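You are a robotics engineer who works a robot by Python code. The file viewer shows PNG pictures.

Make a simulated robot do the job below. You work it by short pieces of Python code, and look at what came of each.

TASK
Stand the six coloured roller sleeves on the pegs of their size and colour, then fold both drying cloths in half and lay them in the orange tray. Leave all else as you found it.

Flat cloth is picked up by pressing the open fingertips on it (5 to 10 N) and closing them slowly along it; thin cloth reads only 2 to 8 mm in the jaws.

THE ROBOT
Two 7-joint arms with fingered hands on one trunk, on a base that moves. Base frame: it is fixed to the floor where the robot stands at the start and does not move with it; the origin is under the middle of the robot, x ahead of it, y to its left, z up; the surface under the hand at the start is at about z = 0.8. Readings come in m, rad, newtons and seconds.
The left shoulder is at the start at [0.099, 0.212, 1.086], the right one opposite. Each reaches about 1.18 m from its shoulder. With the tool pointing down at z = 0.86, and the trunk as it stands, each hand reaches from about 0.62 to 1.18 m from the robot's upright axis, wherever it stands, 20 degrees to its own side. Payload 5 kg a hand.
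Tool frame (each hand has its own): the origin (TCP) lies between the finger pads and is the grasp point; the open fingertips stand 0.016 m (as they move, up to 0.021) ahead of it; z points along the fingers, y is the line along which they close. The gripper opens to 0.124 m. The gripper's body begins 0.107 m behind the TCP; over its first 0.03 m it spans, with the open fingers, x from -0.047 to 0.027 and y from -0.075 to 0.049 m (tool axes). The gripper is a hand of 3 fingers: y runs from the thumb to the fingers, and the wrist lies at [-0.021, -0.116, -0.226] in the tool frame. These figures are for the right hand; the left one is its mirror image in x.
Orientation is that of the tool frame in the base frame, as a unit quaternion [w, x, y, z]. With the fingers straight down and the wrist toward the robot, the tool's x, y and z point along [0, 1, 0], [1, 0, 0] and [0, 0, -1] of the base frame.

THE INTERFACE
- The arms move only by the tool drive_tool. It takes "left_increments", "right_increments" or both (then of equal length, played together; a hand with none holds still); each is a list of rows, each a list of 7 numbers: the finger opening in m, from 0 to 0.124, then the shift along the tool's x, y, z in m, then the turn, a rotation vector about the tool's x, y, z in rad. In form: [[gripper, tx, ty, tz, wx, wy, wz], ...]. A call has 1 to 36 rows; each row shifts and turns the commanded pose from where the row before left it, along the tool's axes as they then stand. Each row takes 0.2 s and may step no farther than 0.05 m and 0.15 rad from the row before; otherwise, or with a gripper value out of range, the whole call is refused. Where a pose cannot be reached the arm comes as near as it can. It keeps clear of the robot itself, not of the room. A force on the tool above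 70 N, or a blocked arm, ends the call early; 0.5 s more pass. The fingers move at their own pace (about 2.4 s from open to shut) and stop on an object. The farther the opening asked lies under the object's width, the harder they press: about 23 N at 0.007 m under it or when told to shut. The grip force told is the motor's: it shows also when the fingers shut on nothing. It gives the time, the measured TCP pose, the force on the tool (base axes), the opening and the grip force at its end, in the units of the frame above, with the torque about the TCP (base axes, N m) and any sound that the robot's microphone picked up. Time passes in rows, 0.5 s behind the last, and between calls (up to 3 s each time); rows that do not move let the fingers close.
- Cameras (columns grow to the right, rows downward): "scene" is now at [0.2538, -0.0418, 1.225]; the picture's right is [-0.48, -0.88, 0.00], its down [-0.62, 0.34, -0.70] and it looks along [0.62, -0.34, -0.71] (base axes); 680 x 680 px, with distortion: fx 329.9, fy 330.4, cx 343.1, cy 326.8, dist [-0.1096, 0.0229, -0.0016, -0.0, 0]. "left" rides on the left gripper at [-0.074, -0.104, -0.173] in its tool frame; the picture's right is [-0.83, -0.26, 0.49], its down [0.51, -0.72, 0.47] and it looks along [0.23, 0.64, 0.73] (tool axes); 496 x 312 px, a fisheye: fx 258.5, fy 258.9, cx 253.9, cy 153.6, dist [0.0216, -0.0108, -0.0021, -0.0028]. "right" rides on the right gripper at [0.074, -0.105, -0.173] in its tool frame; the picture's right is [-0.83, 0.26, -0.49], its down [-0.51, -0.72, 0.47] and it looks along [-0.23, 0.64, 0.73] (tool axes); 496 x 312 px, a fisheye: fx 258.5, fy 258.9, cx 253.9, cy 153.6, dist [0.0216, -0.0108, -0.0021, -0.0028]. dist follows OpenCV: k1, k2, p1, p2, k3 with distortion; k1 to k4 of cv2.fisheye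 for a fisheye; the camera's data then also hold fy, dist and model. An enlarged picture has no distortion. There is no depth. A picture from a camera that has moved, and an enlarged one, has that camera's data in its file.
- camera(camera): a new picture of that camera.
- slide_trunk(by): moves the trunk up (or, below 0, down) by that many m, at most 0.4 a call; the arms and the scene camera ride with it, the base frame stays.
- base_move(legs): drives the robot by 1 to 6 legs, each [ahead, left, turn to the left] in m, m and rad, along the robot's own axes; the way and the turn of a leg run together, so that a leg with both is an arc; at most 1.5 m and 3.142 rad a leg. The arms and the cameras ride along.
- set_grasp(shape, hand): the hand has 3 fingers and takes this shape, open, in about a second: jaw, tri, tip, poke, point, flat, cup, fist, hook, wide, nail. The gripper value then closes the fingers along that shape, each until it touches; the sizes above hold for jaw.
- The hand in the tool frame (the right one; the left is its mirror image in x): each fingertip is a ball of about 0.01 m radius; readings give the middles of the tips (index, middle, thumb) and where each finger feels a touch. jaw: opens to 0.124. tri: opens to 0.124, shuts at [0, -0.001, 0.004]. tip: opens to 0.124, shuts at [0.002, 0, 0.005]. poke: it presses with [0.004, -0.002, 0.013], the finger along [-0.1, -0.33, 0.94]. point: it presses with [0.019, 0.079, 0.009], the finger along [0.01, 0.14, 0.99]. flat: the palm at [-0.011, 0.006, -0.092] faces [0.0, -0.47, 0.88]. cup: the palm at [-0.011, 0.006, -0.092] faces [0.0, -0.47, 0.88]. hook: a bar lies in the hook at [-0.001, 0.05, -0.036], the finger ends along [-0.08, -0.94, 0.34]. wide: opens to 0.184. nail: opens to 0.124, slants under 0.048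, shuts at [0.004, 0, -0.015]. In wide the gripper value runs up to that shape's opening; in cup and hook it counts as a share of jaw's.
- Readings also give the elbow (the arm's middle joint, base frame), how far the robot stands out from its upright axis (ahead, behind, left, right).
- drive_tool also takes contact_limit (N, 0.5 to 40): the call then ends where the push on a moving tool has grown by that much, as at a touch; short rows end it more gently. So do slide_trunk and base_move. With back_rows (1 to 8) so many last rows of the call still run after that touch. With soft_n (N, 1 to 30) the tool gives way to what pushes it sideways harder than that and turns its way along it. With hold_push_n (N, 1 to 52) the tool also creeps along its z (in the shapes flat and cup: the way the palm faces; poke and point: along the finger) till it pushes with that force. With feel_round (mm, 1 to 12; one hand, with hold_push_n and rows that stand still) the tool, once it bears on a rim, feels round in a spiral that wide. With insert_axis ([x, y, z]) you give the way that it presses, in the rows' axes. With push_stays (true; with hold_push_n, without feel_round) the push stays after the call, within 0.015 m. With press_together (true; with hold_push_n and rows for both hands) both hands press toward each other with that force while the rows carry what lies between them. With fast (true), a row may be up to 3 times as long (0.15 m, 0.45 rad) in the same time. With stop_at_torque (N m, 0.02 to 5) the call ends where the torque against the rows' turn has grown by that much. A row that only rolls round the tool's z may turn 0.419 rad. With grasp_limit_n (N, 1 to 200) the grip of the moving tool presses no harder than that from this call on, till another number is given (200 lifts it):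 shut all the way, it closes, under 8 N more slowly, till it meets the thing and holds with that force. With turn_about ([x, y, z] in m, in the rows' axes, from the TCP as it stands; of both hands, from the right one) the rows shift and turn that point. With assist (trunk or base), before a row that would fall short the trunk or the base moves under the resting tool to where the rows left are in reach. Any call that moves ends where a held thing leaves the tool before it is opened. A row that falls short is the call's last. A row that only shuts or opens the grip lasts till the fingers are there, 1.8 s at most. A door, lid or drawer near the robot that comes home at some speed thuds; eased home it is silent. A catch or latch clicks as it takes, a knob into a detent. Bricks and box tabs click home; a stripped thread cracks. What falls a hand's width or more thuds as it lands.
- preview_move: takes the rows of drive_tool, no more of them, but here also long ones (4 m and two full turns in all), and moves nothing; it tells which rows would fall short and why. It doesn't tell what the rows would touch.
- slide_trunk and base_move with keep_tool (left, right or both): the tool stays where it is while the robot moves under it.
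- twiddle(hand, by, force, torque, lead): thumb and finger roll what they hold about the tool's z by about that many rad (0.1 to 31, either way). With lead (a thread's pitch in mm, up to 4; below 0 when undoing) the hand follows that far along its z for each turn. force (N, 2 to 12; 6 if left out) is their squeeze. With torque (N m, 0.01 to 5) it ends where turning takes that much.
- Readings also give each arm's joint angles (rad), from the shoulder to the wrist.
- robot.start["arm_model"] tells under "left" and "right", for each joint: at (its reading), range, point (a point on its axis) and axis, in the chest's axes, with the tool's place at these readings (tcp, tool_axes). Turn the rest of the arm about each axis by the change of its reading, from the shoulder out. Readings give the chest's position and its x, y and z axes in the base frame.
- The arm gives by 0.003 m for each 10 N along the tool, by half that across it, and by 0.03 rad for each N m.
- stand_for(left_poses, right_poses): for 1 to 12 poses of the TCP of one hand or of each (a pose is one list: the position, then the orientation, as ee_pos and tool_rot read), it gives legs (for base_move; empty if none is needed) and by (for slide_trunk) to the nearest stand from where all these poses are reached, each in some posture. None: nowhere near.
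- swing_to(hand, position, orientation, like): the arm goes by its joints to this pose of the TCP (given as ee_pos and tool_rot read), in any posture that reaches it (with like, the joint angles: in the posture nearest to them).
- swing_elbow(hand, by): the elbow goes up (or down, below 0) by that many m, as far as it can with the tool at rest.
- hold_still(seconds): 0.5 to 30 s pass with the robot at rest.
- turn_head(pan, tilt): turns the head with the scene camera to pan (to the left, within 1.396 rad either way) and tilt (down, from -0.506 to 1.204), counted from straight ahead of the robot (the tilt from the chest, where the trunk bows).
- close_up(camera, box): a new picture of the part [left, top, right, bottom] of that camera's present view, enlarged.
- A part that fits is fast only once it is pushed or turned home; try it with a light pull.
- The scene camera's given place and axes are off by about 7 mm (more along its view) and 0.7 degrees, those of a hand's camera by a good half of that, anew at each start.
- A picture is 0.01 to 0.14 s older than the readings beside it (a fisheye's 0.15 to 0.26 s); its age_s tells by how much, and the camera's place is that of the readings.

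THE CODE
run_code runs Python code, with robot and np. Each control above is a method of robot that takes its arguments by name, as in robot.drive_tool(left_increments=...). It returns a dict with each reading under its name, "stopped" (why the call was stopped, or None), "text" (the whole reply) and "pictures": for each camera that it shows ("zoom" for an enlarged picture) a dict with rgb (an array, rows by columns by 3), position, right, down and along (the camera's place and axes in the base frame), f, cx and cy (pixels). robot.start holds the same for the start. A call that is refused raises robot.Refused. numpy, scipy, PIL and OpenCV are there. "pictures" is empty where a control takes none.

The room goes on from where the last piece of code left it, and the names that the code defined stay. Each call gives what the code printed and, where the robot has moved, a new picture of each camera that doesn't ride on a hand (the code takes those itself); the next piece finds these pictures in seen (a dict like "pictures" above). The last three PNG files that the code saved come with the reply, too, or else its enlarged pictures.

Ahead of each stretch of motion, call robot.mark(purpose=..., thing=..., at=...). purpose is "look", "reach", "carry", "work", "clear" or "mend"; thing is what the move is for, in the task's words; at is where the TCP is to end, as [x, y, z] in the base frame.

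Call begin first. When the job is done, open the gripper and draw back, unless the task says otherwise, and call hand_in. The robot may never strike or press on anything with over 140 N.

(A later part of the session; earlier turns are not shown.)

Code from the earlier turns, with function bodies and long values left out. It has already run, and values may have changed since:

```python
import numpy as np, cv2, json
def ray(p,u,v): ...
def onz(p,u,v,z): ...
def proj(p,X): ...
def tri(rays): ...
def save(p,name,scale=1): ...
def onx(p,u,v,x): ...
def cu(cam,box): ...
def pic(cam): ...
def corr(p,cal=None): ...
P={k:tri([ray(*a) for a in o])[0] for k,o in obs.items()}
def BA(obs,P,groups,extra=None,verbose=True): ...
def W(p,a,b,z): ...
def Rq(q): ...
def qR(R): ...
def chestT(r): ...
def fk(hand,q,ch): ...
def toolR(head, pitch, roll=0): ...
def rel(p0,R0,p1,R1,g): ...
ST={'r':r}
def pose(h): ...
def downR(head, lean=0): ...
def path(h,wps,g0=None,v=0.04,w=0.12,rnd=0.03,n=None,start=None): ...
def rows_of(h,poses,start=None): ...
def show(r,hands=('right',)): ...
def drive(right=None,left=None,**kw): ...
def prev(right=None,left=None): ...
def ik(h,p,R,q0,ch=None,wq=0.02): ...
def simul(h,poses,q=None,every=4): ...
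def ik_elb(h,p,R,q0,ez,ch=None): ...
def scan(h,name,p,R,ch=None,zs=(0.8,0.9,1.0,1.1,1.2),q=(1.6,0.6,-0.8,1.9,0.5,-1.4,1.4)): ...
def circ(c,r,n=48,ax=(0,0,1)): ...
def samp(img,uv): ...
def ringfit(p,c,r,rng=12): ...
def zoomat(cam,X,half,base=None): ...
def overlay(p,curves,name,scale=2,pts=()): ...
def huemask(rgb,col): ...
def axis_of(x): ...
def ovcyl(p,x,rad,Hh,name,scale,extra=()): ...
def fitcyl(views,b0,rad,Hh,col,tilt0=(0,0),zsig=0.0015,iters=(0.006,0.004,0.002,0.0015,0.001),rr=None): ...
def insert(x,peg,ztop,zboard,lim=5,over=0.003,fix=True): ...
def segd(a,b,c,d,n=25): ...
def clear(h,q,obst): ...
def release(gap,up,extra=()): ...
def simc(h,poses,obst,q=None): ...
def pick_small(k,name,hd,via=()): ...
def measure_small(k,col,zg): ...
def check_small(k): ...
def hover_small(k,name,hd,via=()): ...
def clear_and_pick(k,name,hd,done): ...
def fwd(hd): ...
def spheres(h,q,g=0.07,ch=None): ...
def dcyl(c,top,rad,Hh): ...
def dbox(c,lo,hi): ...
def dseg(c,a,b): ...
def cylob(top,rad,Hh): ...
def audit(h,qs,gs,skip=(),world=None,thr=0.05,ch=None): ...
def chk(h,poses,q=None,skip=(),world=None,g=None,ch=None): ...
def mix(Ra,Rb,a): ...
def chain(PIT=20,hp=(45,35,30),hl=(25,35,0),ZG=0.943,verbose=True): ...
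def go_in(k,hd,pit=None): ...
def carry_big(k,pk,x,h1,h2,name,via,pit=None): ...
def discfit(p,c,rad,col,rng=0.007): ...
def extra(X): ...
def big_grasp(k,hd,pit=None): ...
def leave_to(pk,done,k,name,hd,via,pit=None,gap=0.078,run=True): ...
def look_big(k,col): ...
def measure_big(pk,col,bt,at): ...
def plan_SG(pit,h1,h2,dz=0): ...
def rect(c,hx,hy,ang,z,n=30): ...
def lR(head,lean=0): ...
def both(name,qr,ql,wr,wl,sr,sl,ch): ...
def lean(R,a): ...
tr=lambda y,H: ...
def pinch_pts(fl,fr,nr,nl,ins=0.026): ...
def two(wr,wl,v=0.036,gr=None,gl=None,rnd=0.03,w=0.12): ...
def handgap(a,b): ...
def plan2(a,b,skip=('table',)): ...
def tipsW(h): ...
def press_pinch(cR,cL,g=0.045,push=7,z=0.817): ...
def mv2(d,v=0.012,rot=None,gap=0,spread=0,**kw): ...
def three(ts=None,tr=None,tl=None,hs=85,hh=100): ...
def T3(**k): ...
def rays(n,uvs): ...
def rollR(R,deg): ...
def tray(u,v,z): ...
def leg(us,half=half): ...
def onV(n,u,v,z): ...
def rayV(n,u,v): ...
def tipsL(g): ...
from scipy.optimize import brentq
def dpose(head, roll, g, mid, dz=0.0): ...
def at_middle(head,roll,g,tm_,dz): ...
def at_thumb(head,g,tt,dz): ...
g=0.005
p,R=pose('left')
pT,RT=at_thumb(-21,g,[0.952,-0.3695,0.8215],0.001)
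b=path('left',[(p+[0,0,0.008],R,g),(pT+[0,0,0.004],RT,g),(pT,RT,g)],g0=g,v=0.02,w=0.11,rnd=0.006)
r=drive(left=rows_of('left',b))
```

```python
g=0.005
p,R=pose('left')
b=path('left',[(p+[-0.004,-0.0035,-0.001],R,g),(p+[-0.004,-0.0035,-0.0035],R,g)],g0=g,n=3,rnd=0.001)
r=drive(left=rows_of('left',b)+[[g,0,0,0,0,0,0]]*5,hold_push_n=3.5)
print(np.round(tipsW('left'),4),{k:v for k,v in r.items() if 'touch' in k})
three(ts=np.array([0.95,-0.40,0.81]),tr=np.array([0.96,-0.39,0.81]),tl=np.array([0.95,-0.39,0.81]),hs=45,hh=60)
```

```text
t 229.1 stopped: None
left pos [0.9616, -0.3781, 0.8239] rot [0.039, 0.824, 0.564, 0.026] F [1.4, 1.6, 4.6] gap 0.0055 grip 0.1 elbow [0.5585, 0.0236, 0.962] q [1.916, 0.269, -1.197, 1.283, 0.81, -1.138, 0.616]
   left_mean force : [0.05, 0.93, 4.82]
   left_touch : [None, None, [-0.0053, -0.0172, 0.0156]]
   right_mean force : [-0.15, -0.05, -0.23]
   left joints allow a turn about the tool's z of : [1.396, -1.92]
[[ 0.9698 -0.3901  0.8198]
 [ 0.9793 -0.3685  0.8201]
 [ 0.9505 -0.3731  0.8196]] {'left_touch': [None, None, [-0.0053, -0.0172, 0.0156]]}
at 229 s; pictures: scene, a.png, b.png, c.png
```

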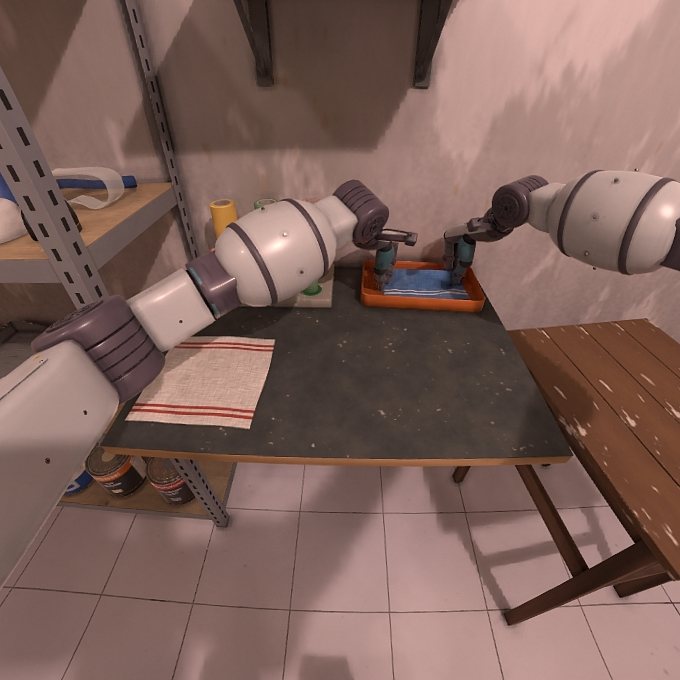

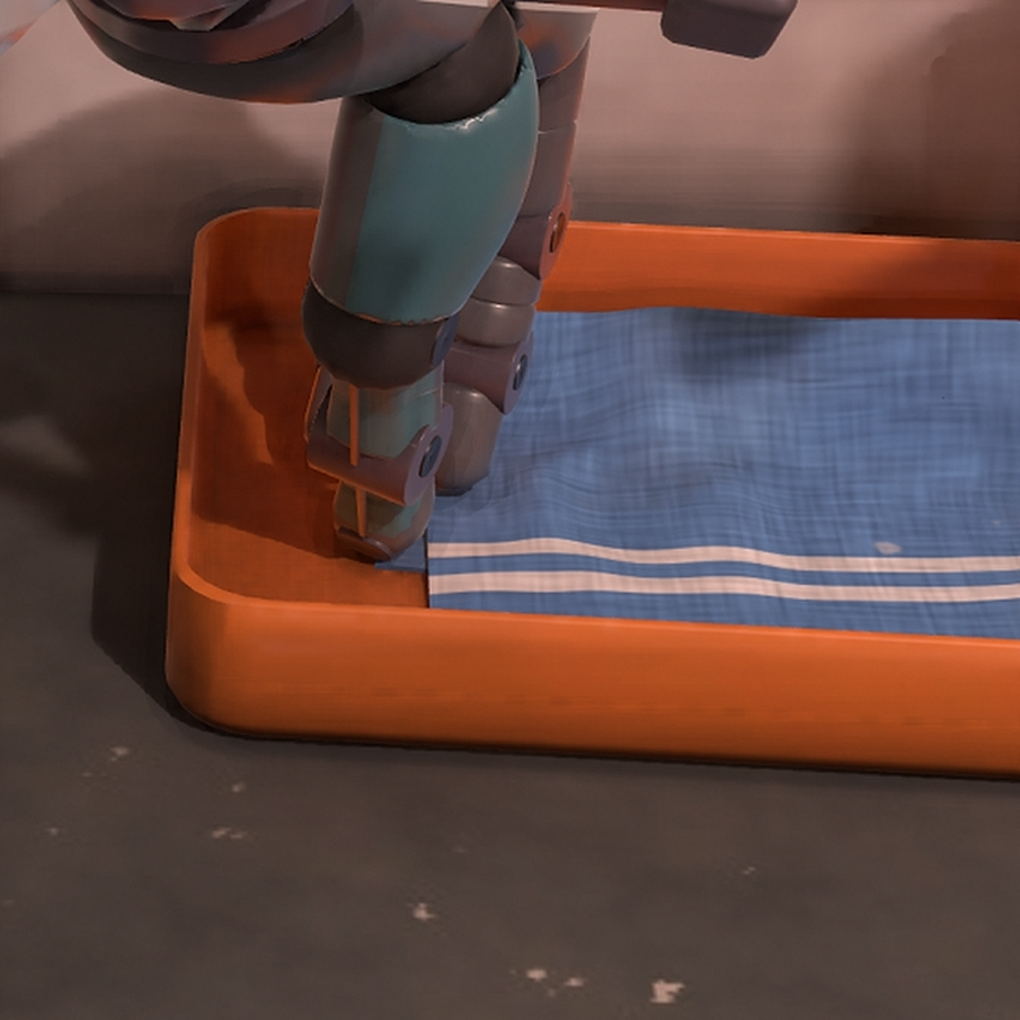

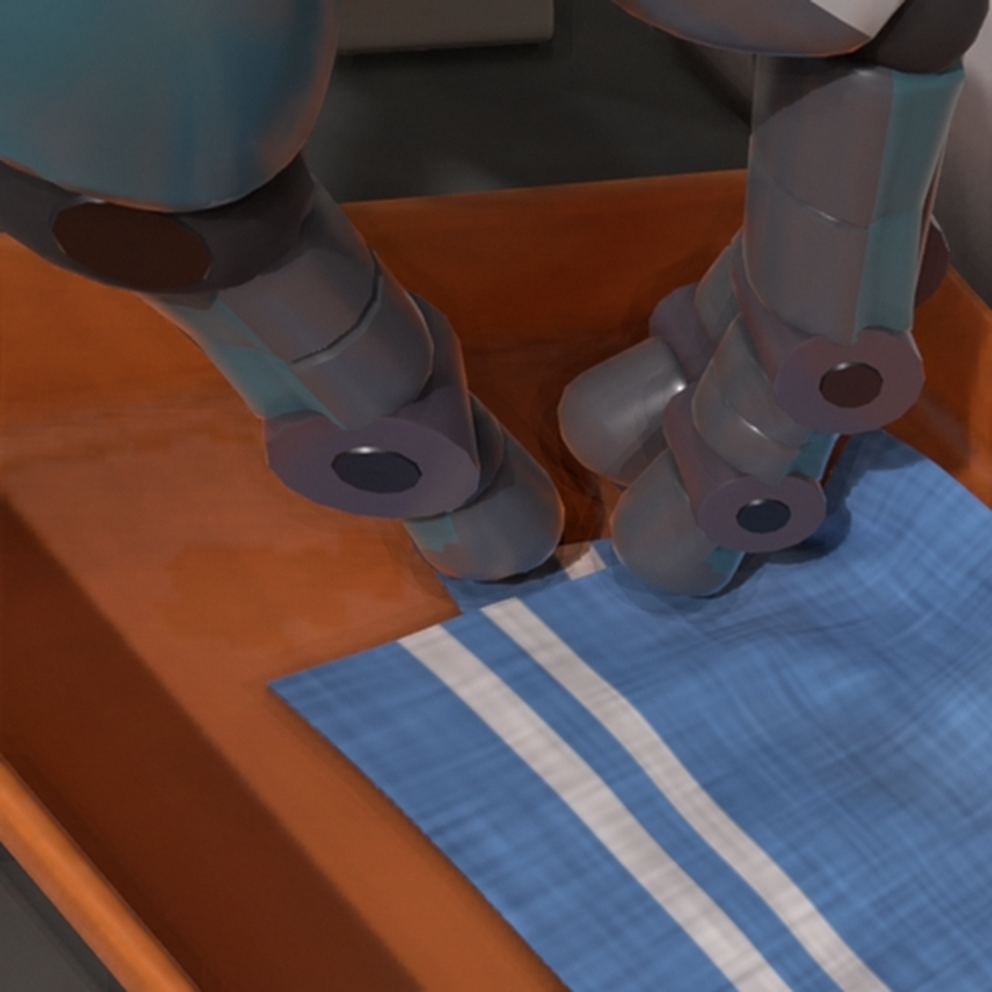

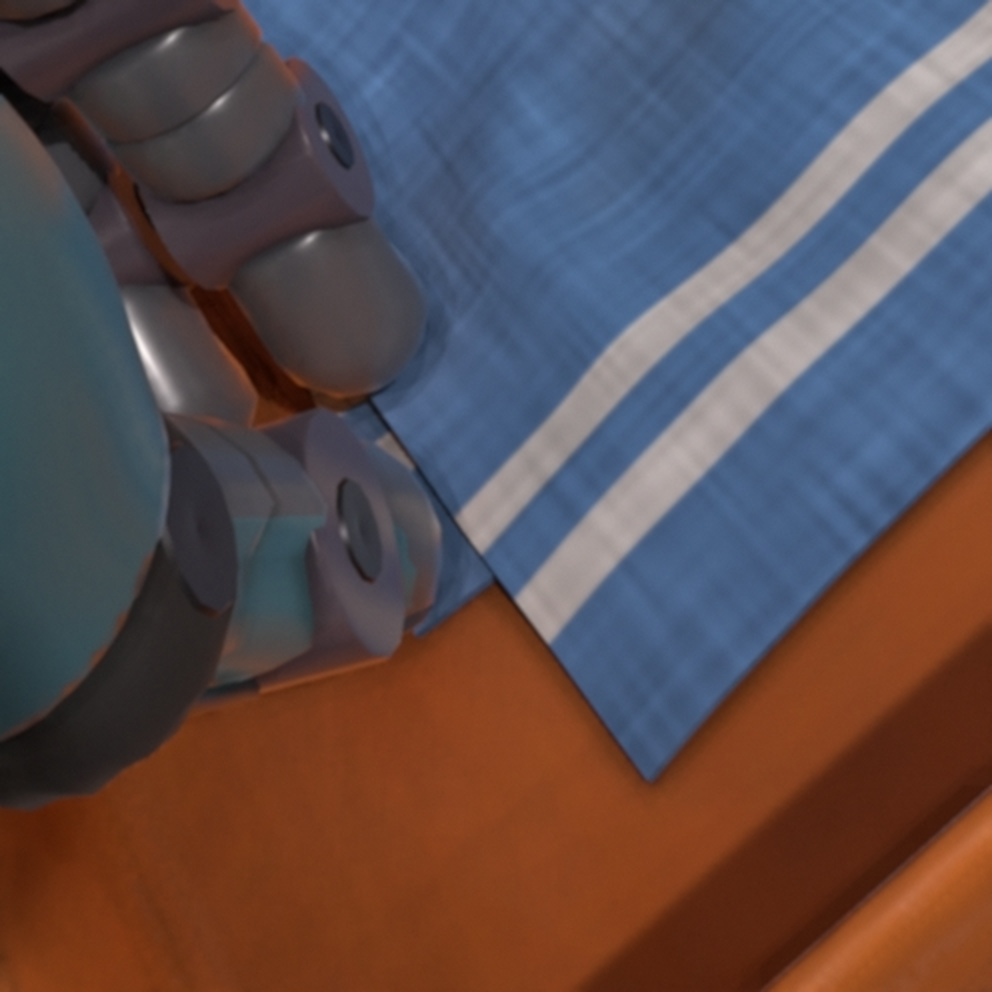

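```python
p,R=pose('left');tt=p+R@tipsL(0.005)[2];print(tt,R@(tipsL(0.005)[0]-tipsL(0.005)[2]))
gs=[0.005,0.0106,0.0162,0.0218,0.0274,0.033];hs_=np.linspace(-21,-5,6)
b=[]
for i,(g,h) in enumerate(zip(gs,hs_)):
    pp,RR=at_thumb(h,g,tt,0.0005-0.0013*min(1,(i+1)/2));b.append((pp,RR,gs[max(i-1,0)]))
b.append((pp,RR,gs[-1]));b.append(b[-1])
print(np.round([pp+RR@t for t in tipsL(g)],4));chk('left',b,skip=('table',))
robot.mark(purpose="work",thing="blue drying cloth",at=np.round(pp,3).tolist())
r=drive(left=rows_of('left',b))
print(np.round(tipsW('left'),4),{k:v for k,v in r.items() if 'touch' in k})
three(ts=np.array([0.95,-0.41,0.81]),tr=np.array([0.965,-0.39,0.81]),tl=np.array([0.95,-0.40,0.81]),hs=55,hh=70)
```

```text
[ 0.95   -0.3732  0.819 ] [ 0.0209 -0.018   0.0012]
[[ 1.003  -0.387   0.8182]
 [ 1.0048 -0.3622  0.8178]
 [ 0.95   -0.3732  0.819 ]]
  near: {'wall': (0.028, 'mcp', 8)} | joint margin 0.58 j2 | max step 0.06 | q [ 1.96  0.18 -1.21  1.15  0.74 -1.3   0.84] elb [ 0.57 -0.02  0.98]
t 231.5 stopped: None
left pos [0.9763, -0.376, 0.8215] rot [0.004, 0.737, 0.675, 0.004] F [-0.2, -0.3, 2.4] gap 0.0335 grip 0.1 elbow [0.5647, -0.0218, 0.9782] q [1.95, 0.176, -1.204, 1.157, 0.726, -1.302, 0.84]
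   left_mean force : [-0.5, -0.65, 2.95]
   right_mean force : [0.13, 0.83, -0.09]
   left joints allow a turn about the tool's z of : [1.396, -1.396]
[[ 1.0009 -0.3874  0.8171]
 [ 0.9996 -0.3624  0.8175]
 [ 0.9593 -0.3756  0.8204]] {}
at 232 s; pictures: scene, a.png, b.png, c.png
```

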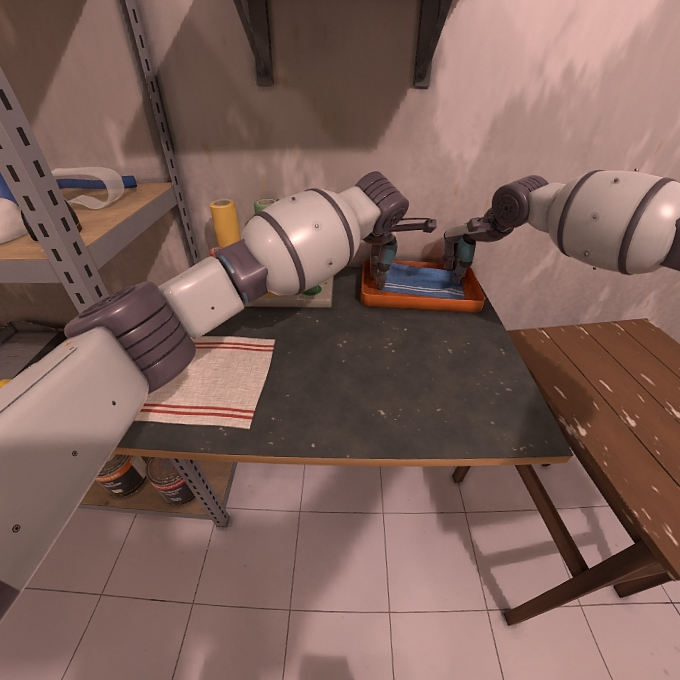

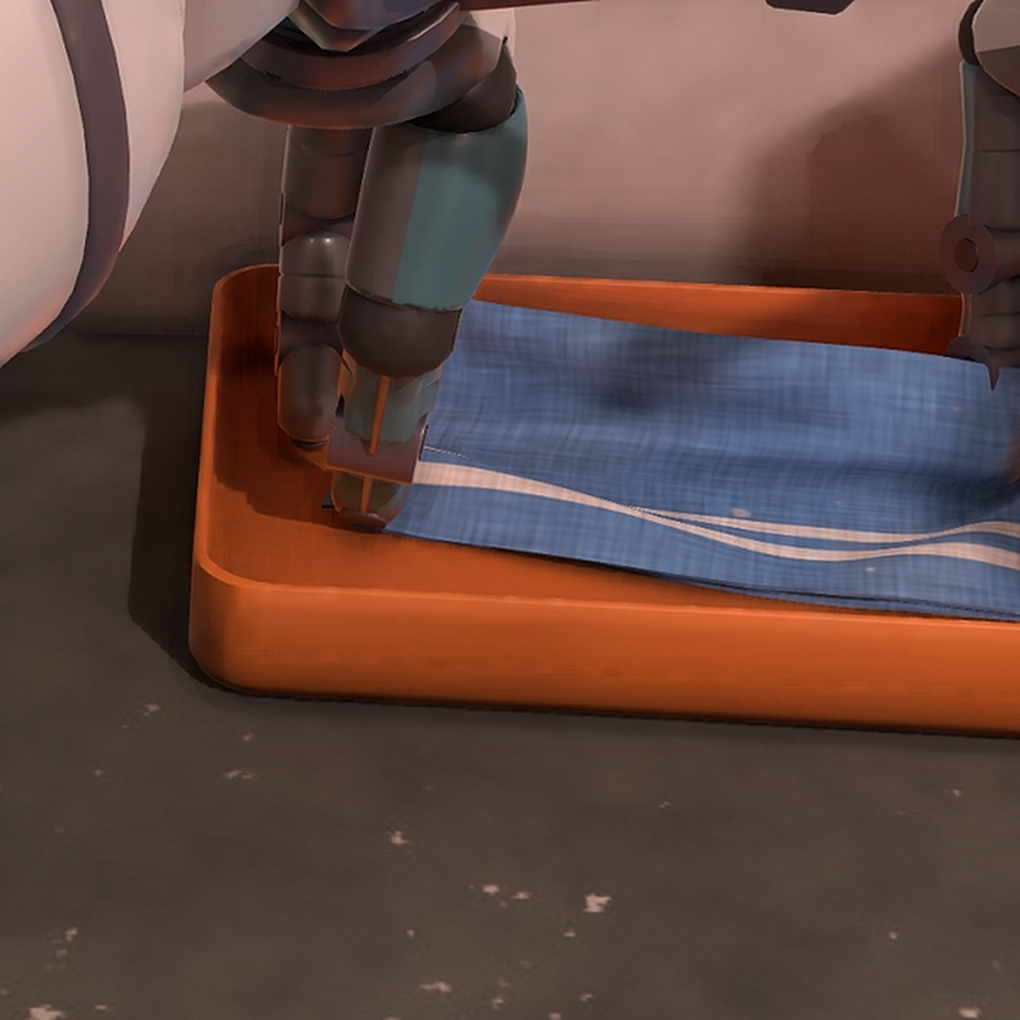

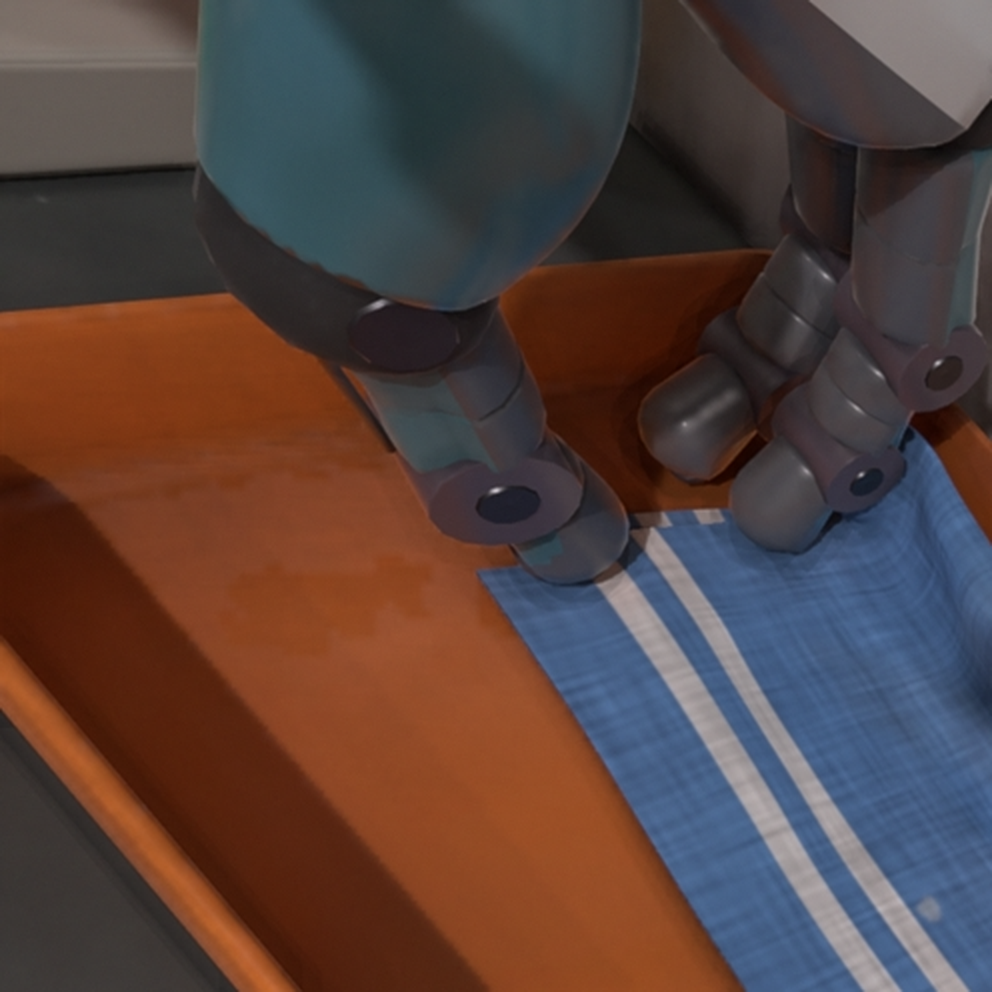

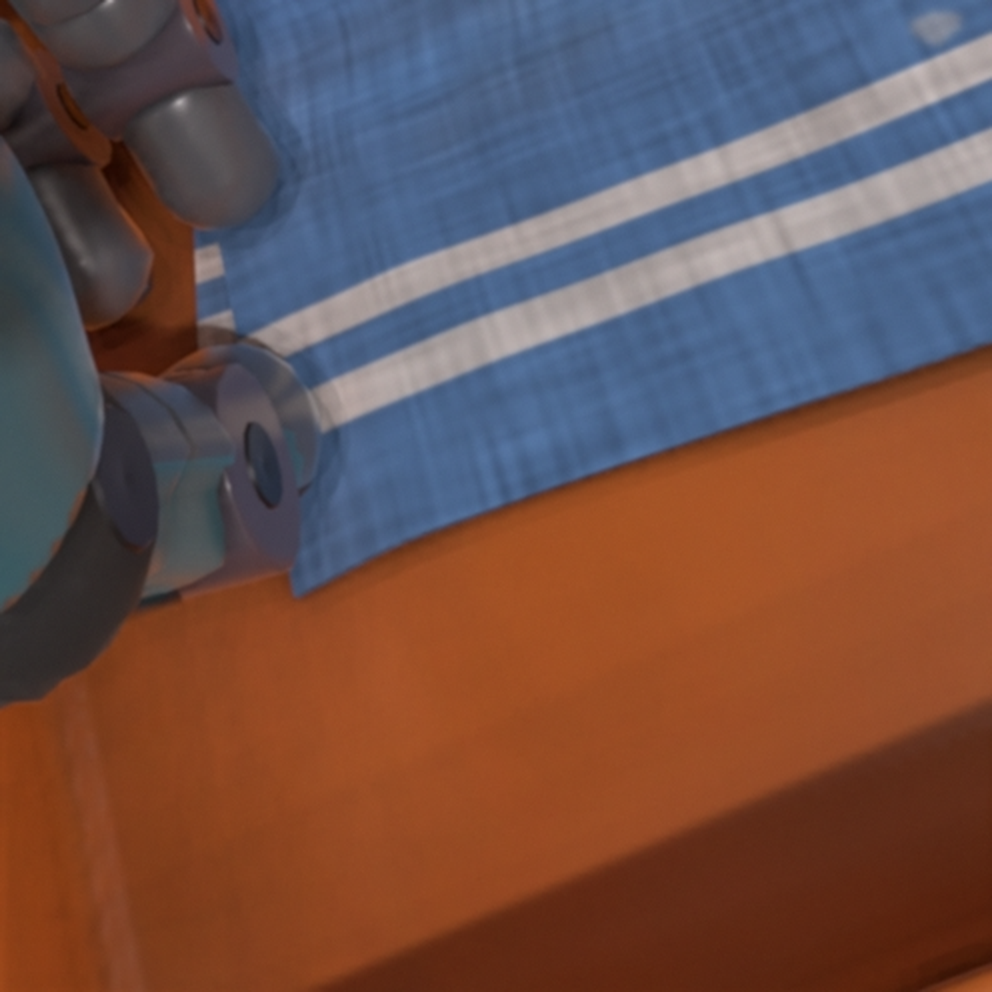

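```python
print(ST['r']['left_fingertips'])
print('top corner',T3(r=(477,572),l=(297,598)))
print('bottom corner',onV('s',321,506,0.8025))
print('stripe2 far: bottom',T3(r=(693,510),l=(196,283)),'top stripe2 far',T3(r=(655,527),l=(240,340)))
r=robot.hold_still(seconds=0.5);ST['r']=r;show(r,['left','right']);print(np.round(tipsW('left'),4),r['left_fingertips'])
three(ts=np.array([0.96,-0.47,0.81]),tr=np.array([0.99,-0.41,0.81]),tl=np.array([0.95,-0.52,0.81]),hs=80,hh=90)
```

```text
[[-0.0092, 0.0255, 0.0047], [0.0156, 0.022, 0.0043], [-0.0011, -0.017, 0.0009]]
top corner (array([ 0.9486, -0.3684,  0.7999]), array([0.8, 0.8]))
bottom corner [ 0.9685 -0.3628  0.8025]
stripe2 far: bottom (array([ 0.9951, -0.3727,  0.8027]), array([1., 1.])) top stripe2 far (array([ 0.9808, -0.3772,  0.8073]), array([0., 0.]))
t 234.5 stopped: None
left pos [0.9743, -0.3754, 0.8211] rot [0.004, 0.737, 0.675, 0.004] F [0.2, -0.6, 4.0] gap 0.0221 grip 0.5 elbow [0.5647, -0.0218, 0.9782] q [1.951, 0.176, -1.204, 1.159, 0.726, -1.302, 0.841]
right pos [0.9765, -0.5601, 0.8254] rot [0.001, 0.59, 0.807, 0.001] F [0.2, 0.9, 0.7] gap 0.0 grip 22.9 elbow [0.4699, -0.7915, 1.1077] q [2.285, 0.745, -1.785, 1.265, 1.515, -0.805, 0.267]
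   left_mean force : [-0.86, -0.7, 3.84]
   right_mean force : [0.52, 0.26, -0.26]
[[ 0.9954 -0.386   0.8164]
 [ 0.9949 -0.3619  0.8161]
 [ 0.9547 -0.374   0.8178]] [[-0.0087, 0.0219, 0.0049], [0.0153, 0.0193, 0.0052], [-0.0003, -0.0197, 0.0031]]
at 235 s; pictures: scene, a.png, b.png, c.png
```

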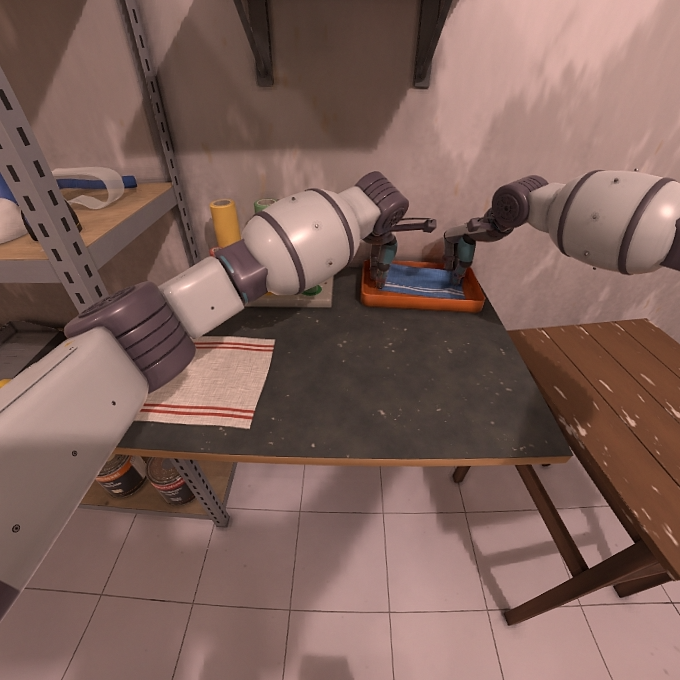

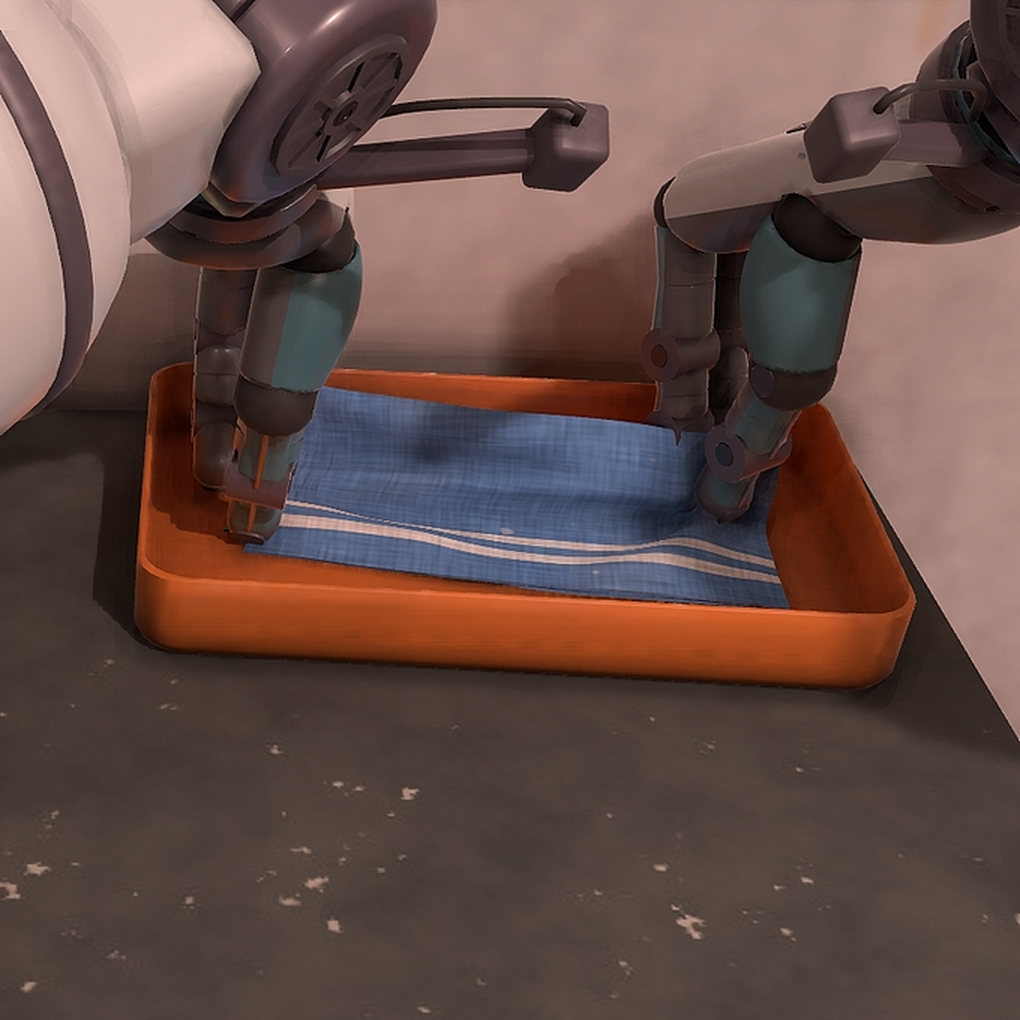

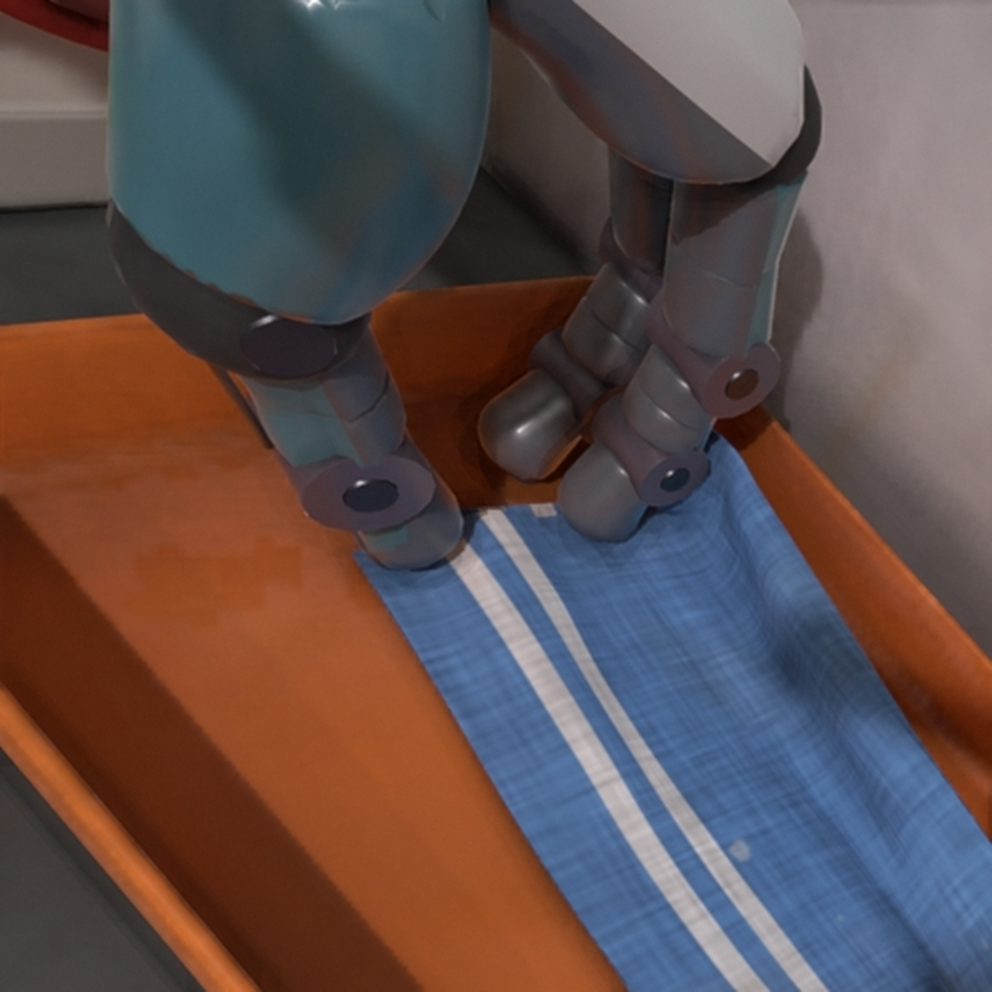

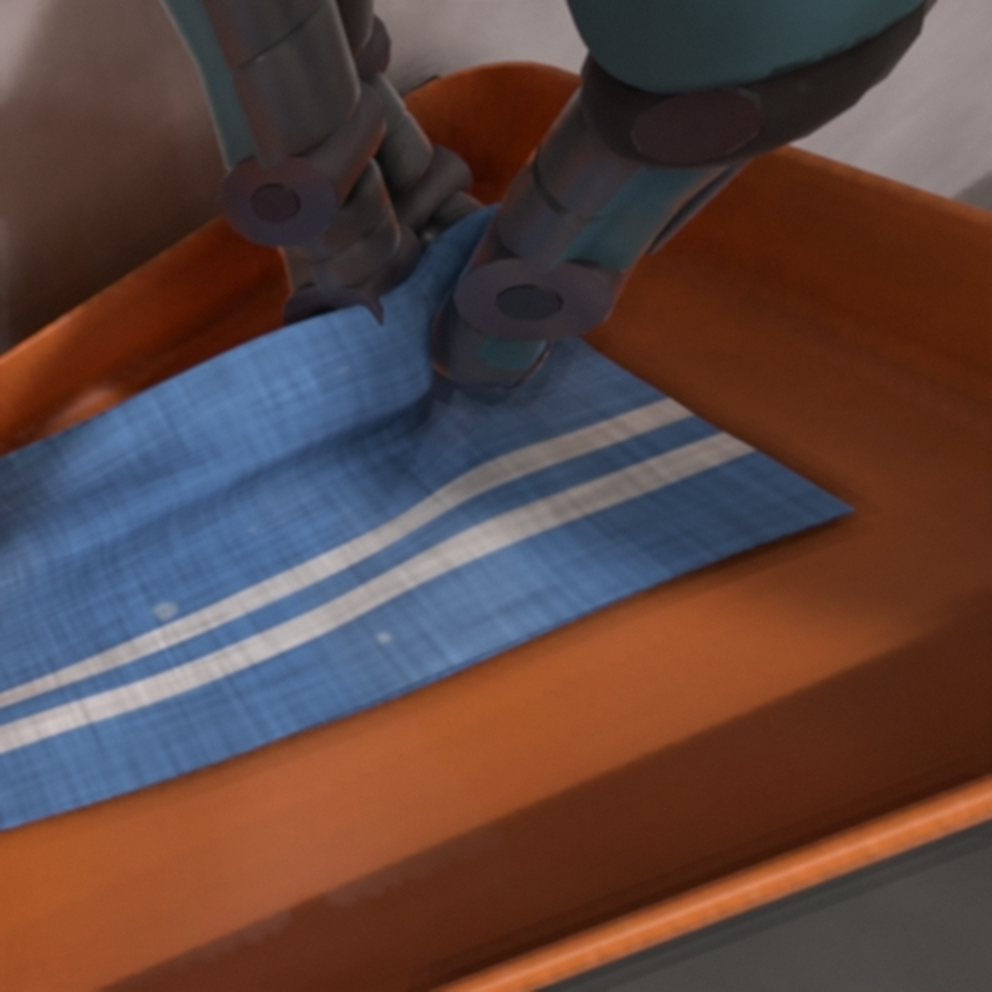

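```python
pl_,Rl_=pose('left');pr,Rr_=pose('right');gl=0.033
d=np.array([-0.018,-0.003,0])
robot.mark(purpose="work",thing="blue drying cloth",at=np.round(pl_+d,3).tolist())
a,b=two([(pr+[0.003,0,0.009],Rr_,0)],[(pl_+d,Rl_,gl)],v=0.005,gr=0,gl=gl)
r=drive(right=rows_of('right',a),left=rows_of('left',b));print(np.round(tipsW('left'),4))
pl_,Rl_=pose('left');pr,Rr_=pose('right')
robot.mark(purpose="clear",thing="blue drying cloth",at=np.round(pr+[-0.01,0,0.045],3).tolist())
a=[(pr,Rr_,0.034)]*4+path('right',[(pr+[-0.004,0,0.045],Rr_,0.034)],g0=0.034,n=5)
b=[(pl_,Rl_,gl)]*4+path('left',[(pl_+[0,0,0.015],Rl_,gl),(pl_+[-0.012,0,0.05],Rl_,gl)],g0=gl,n=5,rnd=0.005)
r=drive(right=rows_of('right',a),left=rows_of('left',b))
three(ts=np.array([0.96,-0.47,0.81]),tr=np.array([0.97,-0.41,0.81]),tl=np.array([0.95,-0.52,0.81]),hs=80,hh=90)
```

```text
t 236.4 stopped: None
right pos [0.979, -0.5595, 0.8358] rot [0.001, 0.59, 0.807, 0.0] F [-0.3, -0.3, 0.1] gap 0.0 grip 22.9 elbow [0.4695, -0.7907, 1.112] q [2.29, 0.74, -1.777, 1.251, 1.525, -0.819, 0.253]
left pos [0.9588, -0.3783, 0.821] rot [0.005, 0.736, 0.677, 0.005] F [1.1, -0.1, 3.8] gap 0.0223 grip 0.2 elbow [0.5609, -0.009, 0.9753] q [1.946, 0.199, -1.22, 1.227, 0.723, -1.328, 0.887]
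   left joints allow a turn about the tool's z of : [1.571, -1.396]
   right joints allow a turn about the tool's z of : [2.094, -1.222]
[[ 0.9825 -0.3894  0.8161]
 [ 0.9794 -0.3647  0.8161]
 [ 0.9392 -0.377   0.8176]]
t 239.6 stopped: None
right pos [0.9763, -0.5599, 0.8804] rot [0.001, 0.59, 0.807, 0.0] F [-0.1, 0.0, 0.4] gap 0.0365 grip 0.1 elbow [0.4657, -0.7949, 1.1303] q [2.339, 0.749, -1.763, 1.269, 1.545, -0.873, 0.251]
left pos [0.9452, -0.3794, 0.8686] rot [0.001, 0.737, 0.676, 0.003] F [0.0, 0.3, -0.5] gap 0.0308 grip 0.1 elbow [0.5653, -0.006, 0.9966] q [1.983, 0.206, -1.187, 1.272, 0.749, -1.405, 0.881]
   left joints allow a turn about the tool's z of : [1.745, -1.571]
   right joints allow a turn about the tool's z of : [2.094, -1.222]
at 240 s; pictures: scene, a.png, b.png, c.png
```

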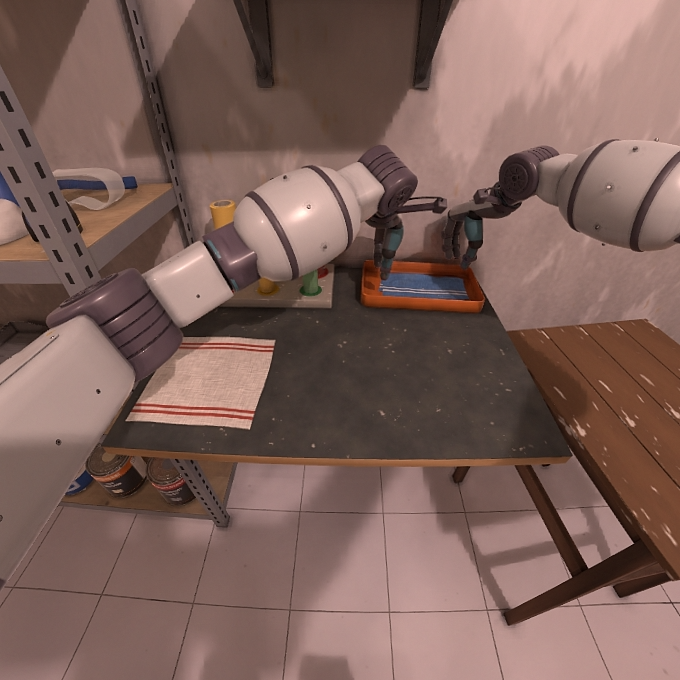

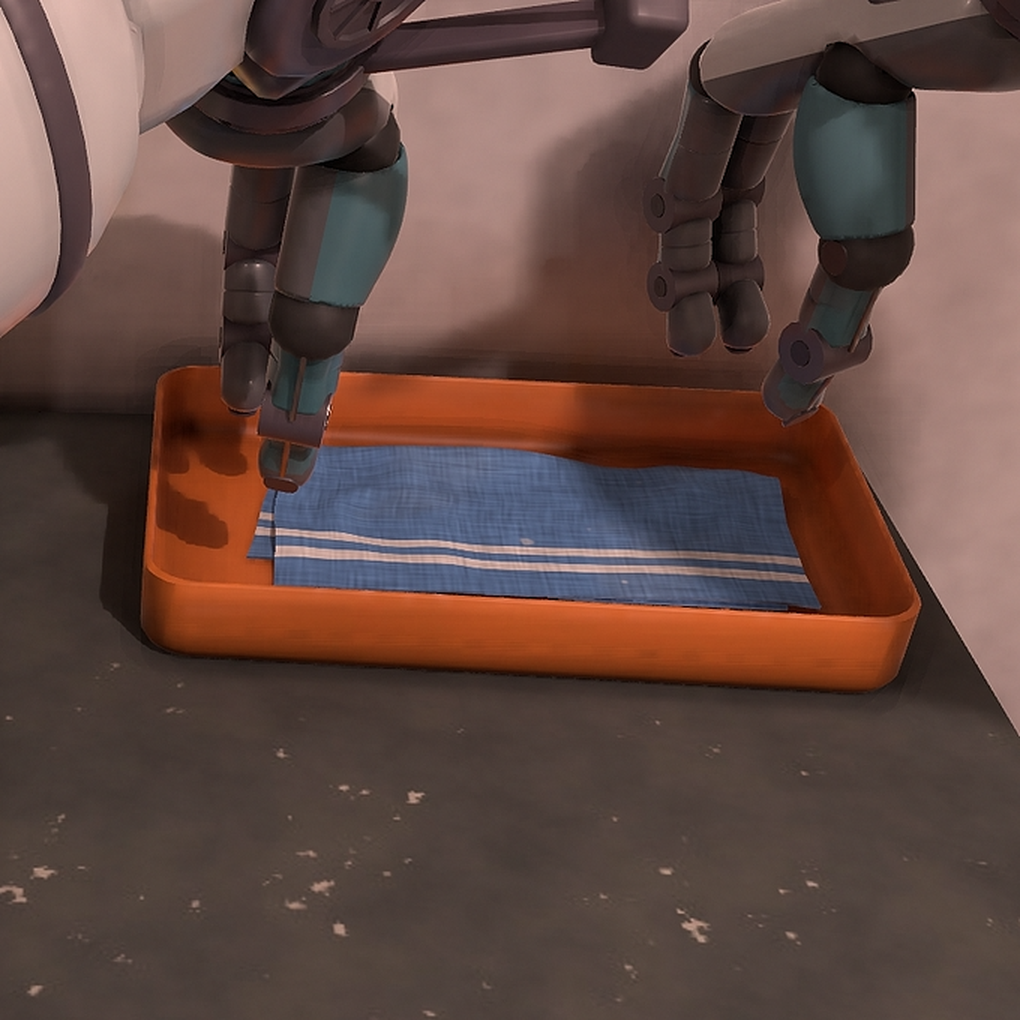

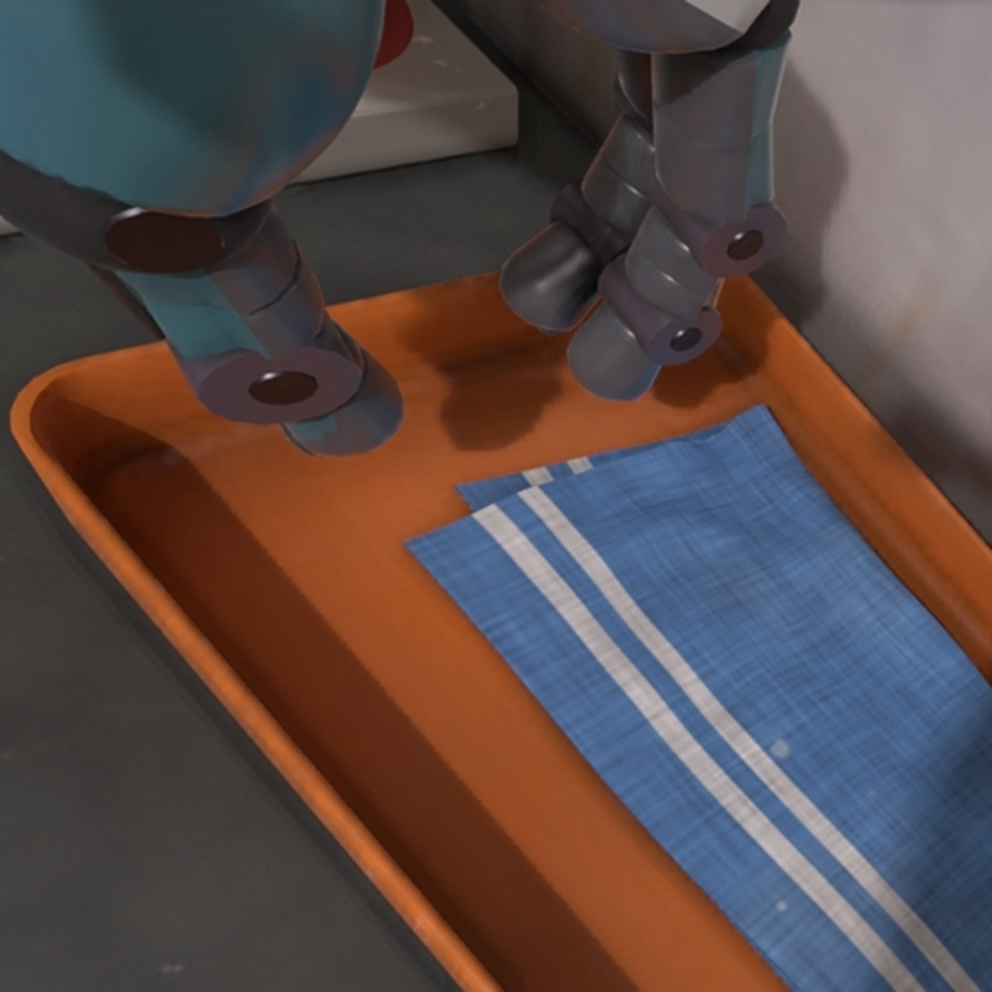

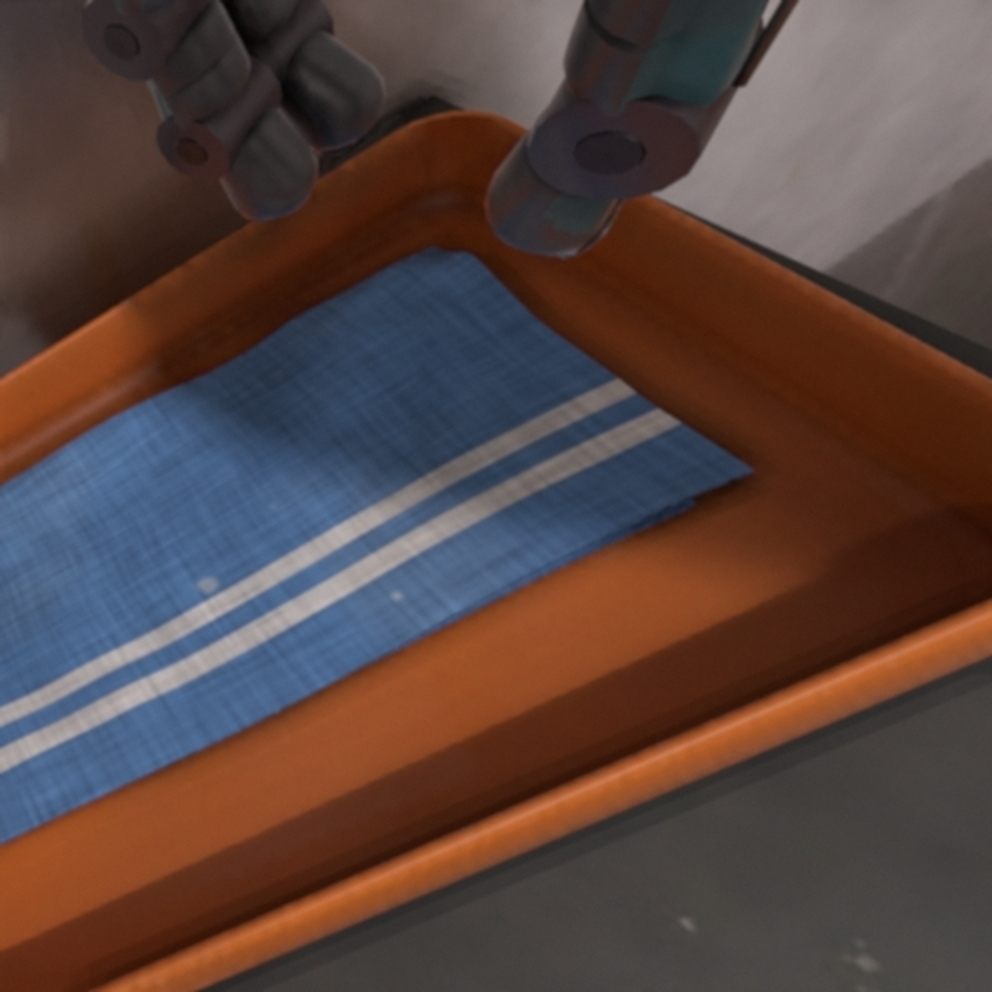

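```python
tl_=onV('r',404,545,0.8035);bl_=onV('r',455,488,0.802);print('left top',tl_,'bottom',bl_,T3(r=(455,488),s=(247,556)),np.linalg.norm((tl_-bl_)[:2]))
tr_=onV('l',753,470,0.805);br_=onV('l',694,501,0.802);print('right top',tr_,'bottom',br_,T3(l=(753,470),s=(821,607)),np.linalg.norm((tr_-br_)[:2]))
print('fold left',T3(r=(766,404),s=(300,450)),[onV('r',766,404,z) for z in(0.81,0.82)],'fold right',T3(l=(455,250),s=(778,478)))
ps=pic('scene')
z=zoomat('scene',np.array([0.96,-0.47,0.81]),80,ps)
overlay(z,[rect((0.963,-0.47),0.085,0.14,-4.3,0.829)],'a.png',1.5)
zw=zoomat('scene',np.array([0.66,-0.04,0.80]),95,ps);overlay(zw,[],'b.png',1.5,pts=[P[k] for k in('w1','w2','w3','w4')])
```

```text
left top [ 0.9278 -0.3795  0.8035] bottom [ 0.9477 -0.37    0.802 ] (array([ 0.9484, -0.3689,  0.8016]), array([0.8, 0.8])) 0.022110298347884475
right top [ 0.9117 -0.5841  0.805 ] bottom [ 0.9134 -0.5731  0.802 ] (array([ 0.9122, -0.5849,  0.8036]), array([0., 0.])) 0.011126844519434631
fold left (array([ 1.0328, -0.3949,  0.8067]), array([5.1, 5.1])) [array([ 1.0351, -0.3919,  0.81  ]), array([ 1.0279, -0.397 ,  0.82  ])] fold right (array([ 1.0051, -0.5945,  0.8053]), array([0.6, 0.6]))
at 240 s; pictures: a.png, b.png
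```

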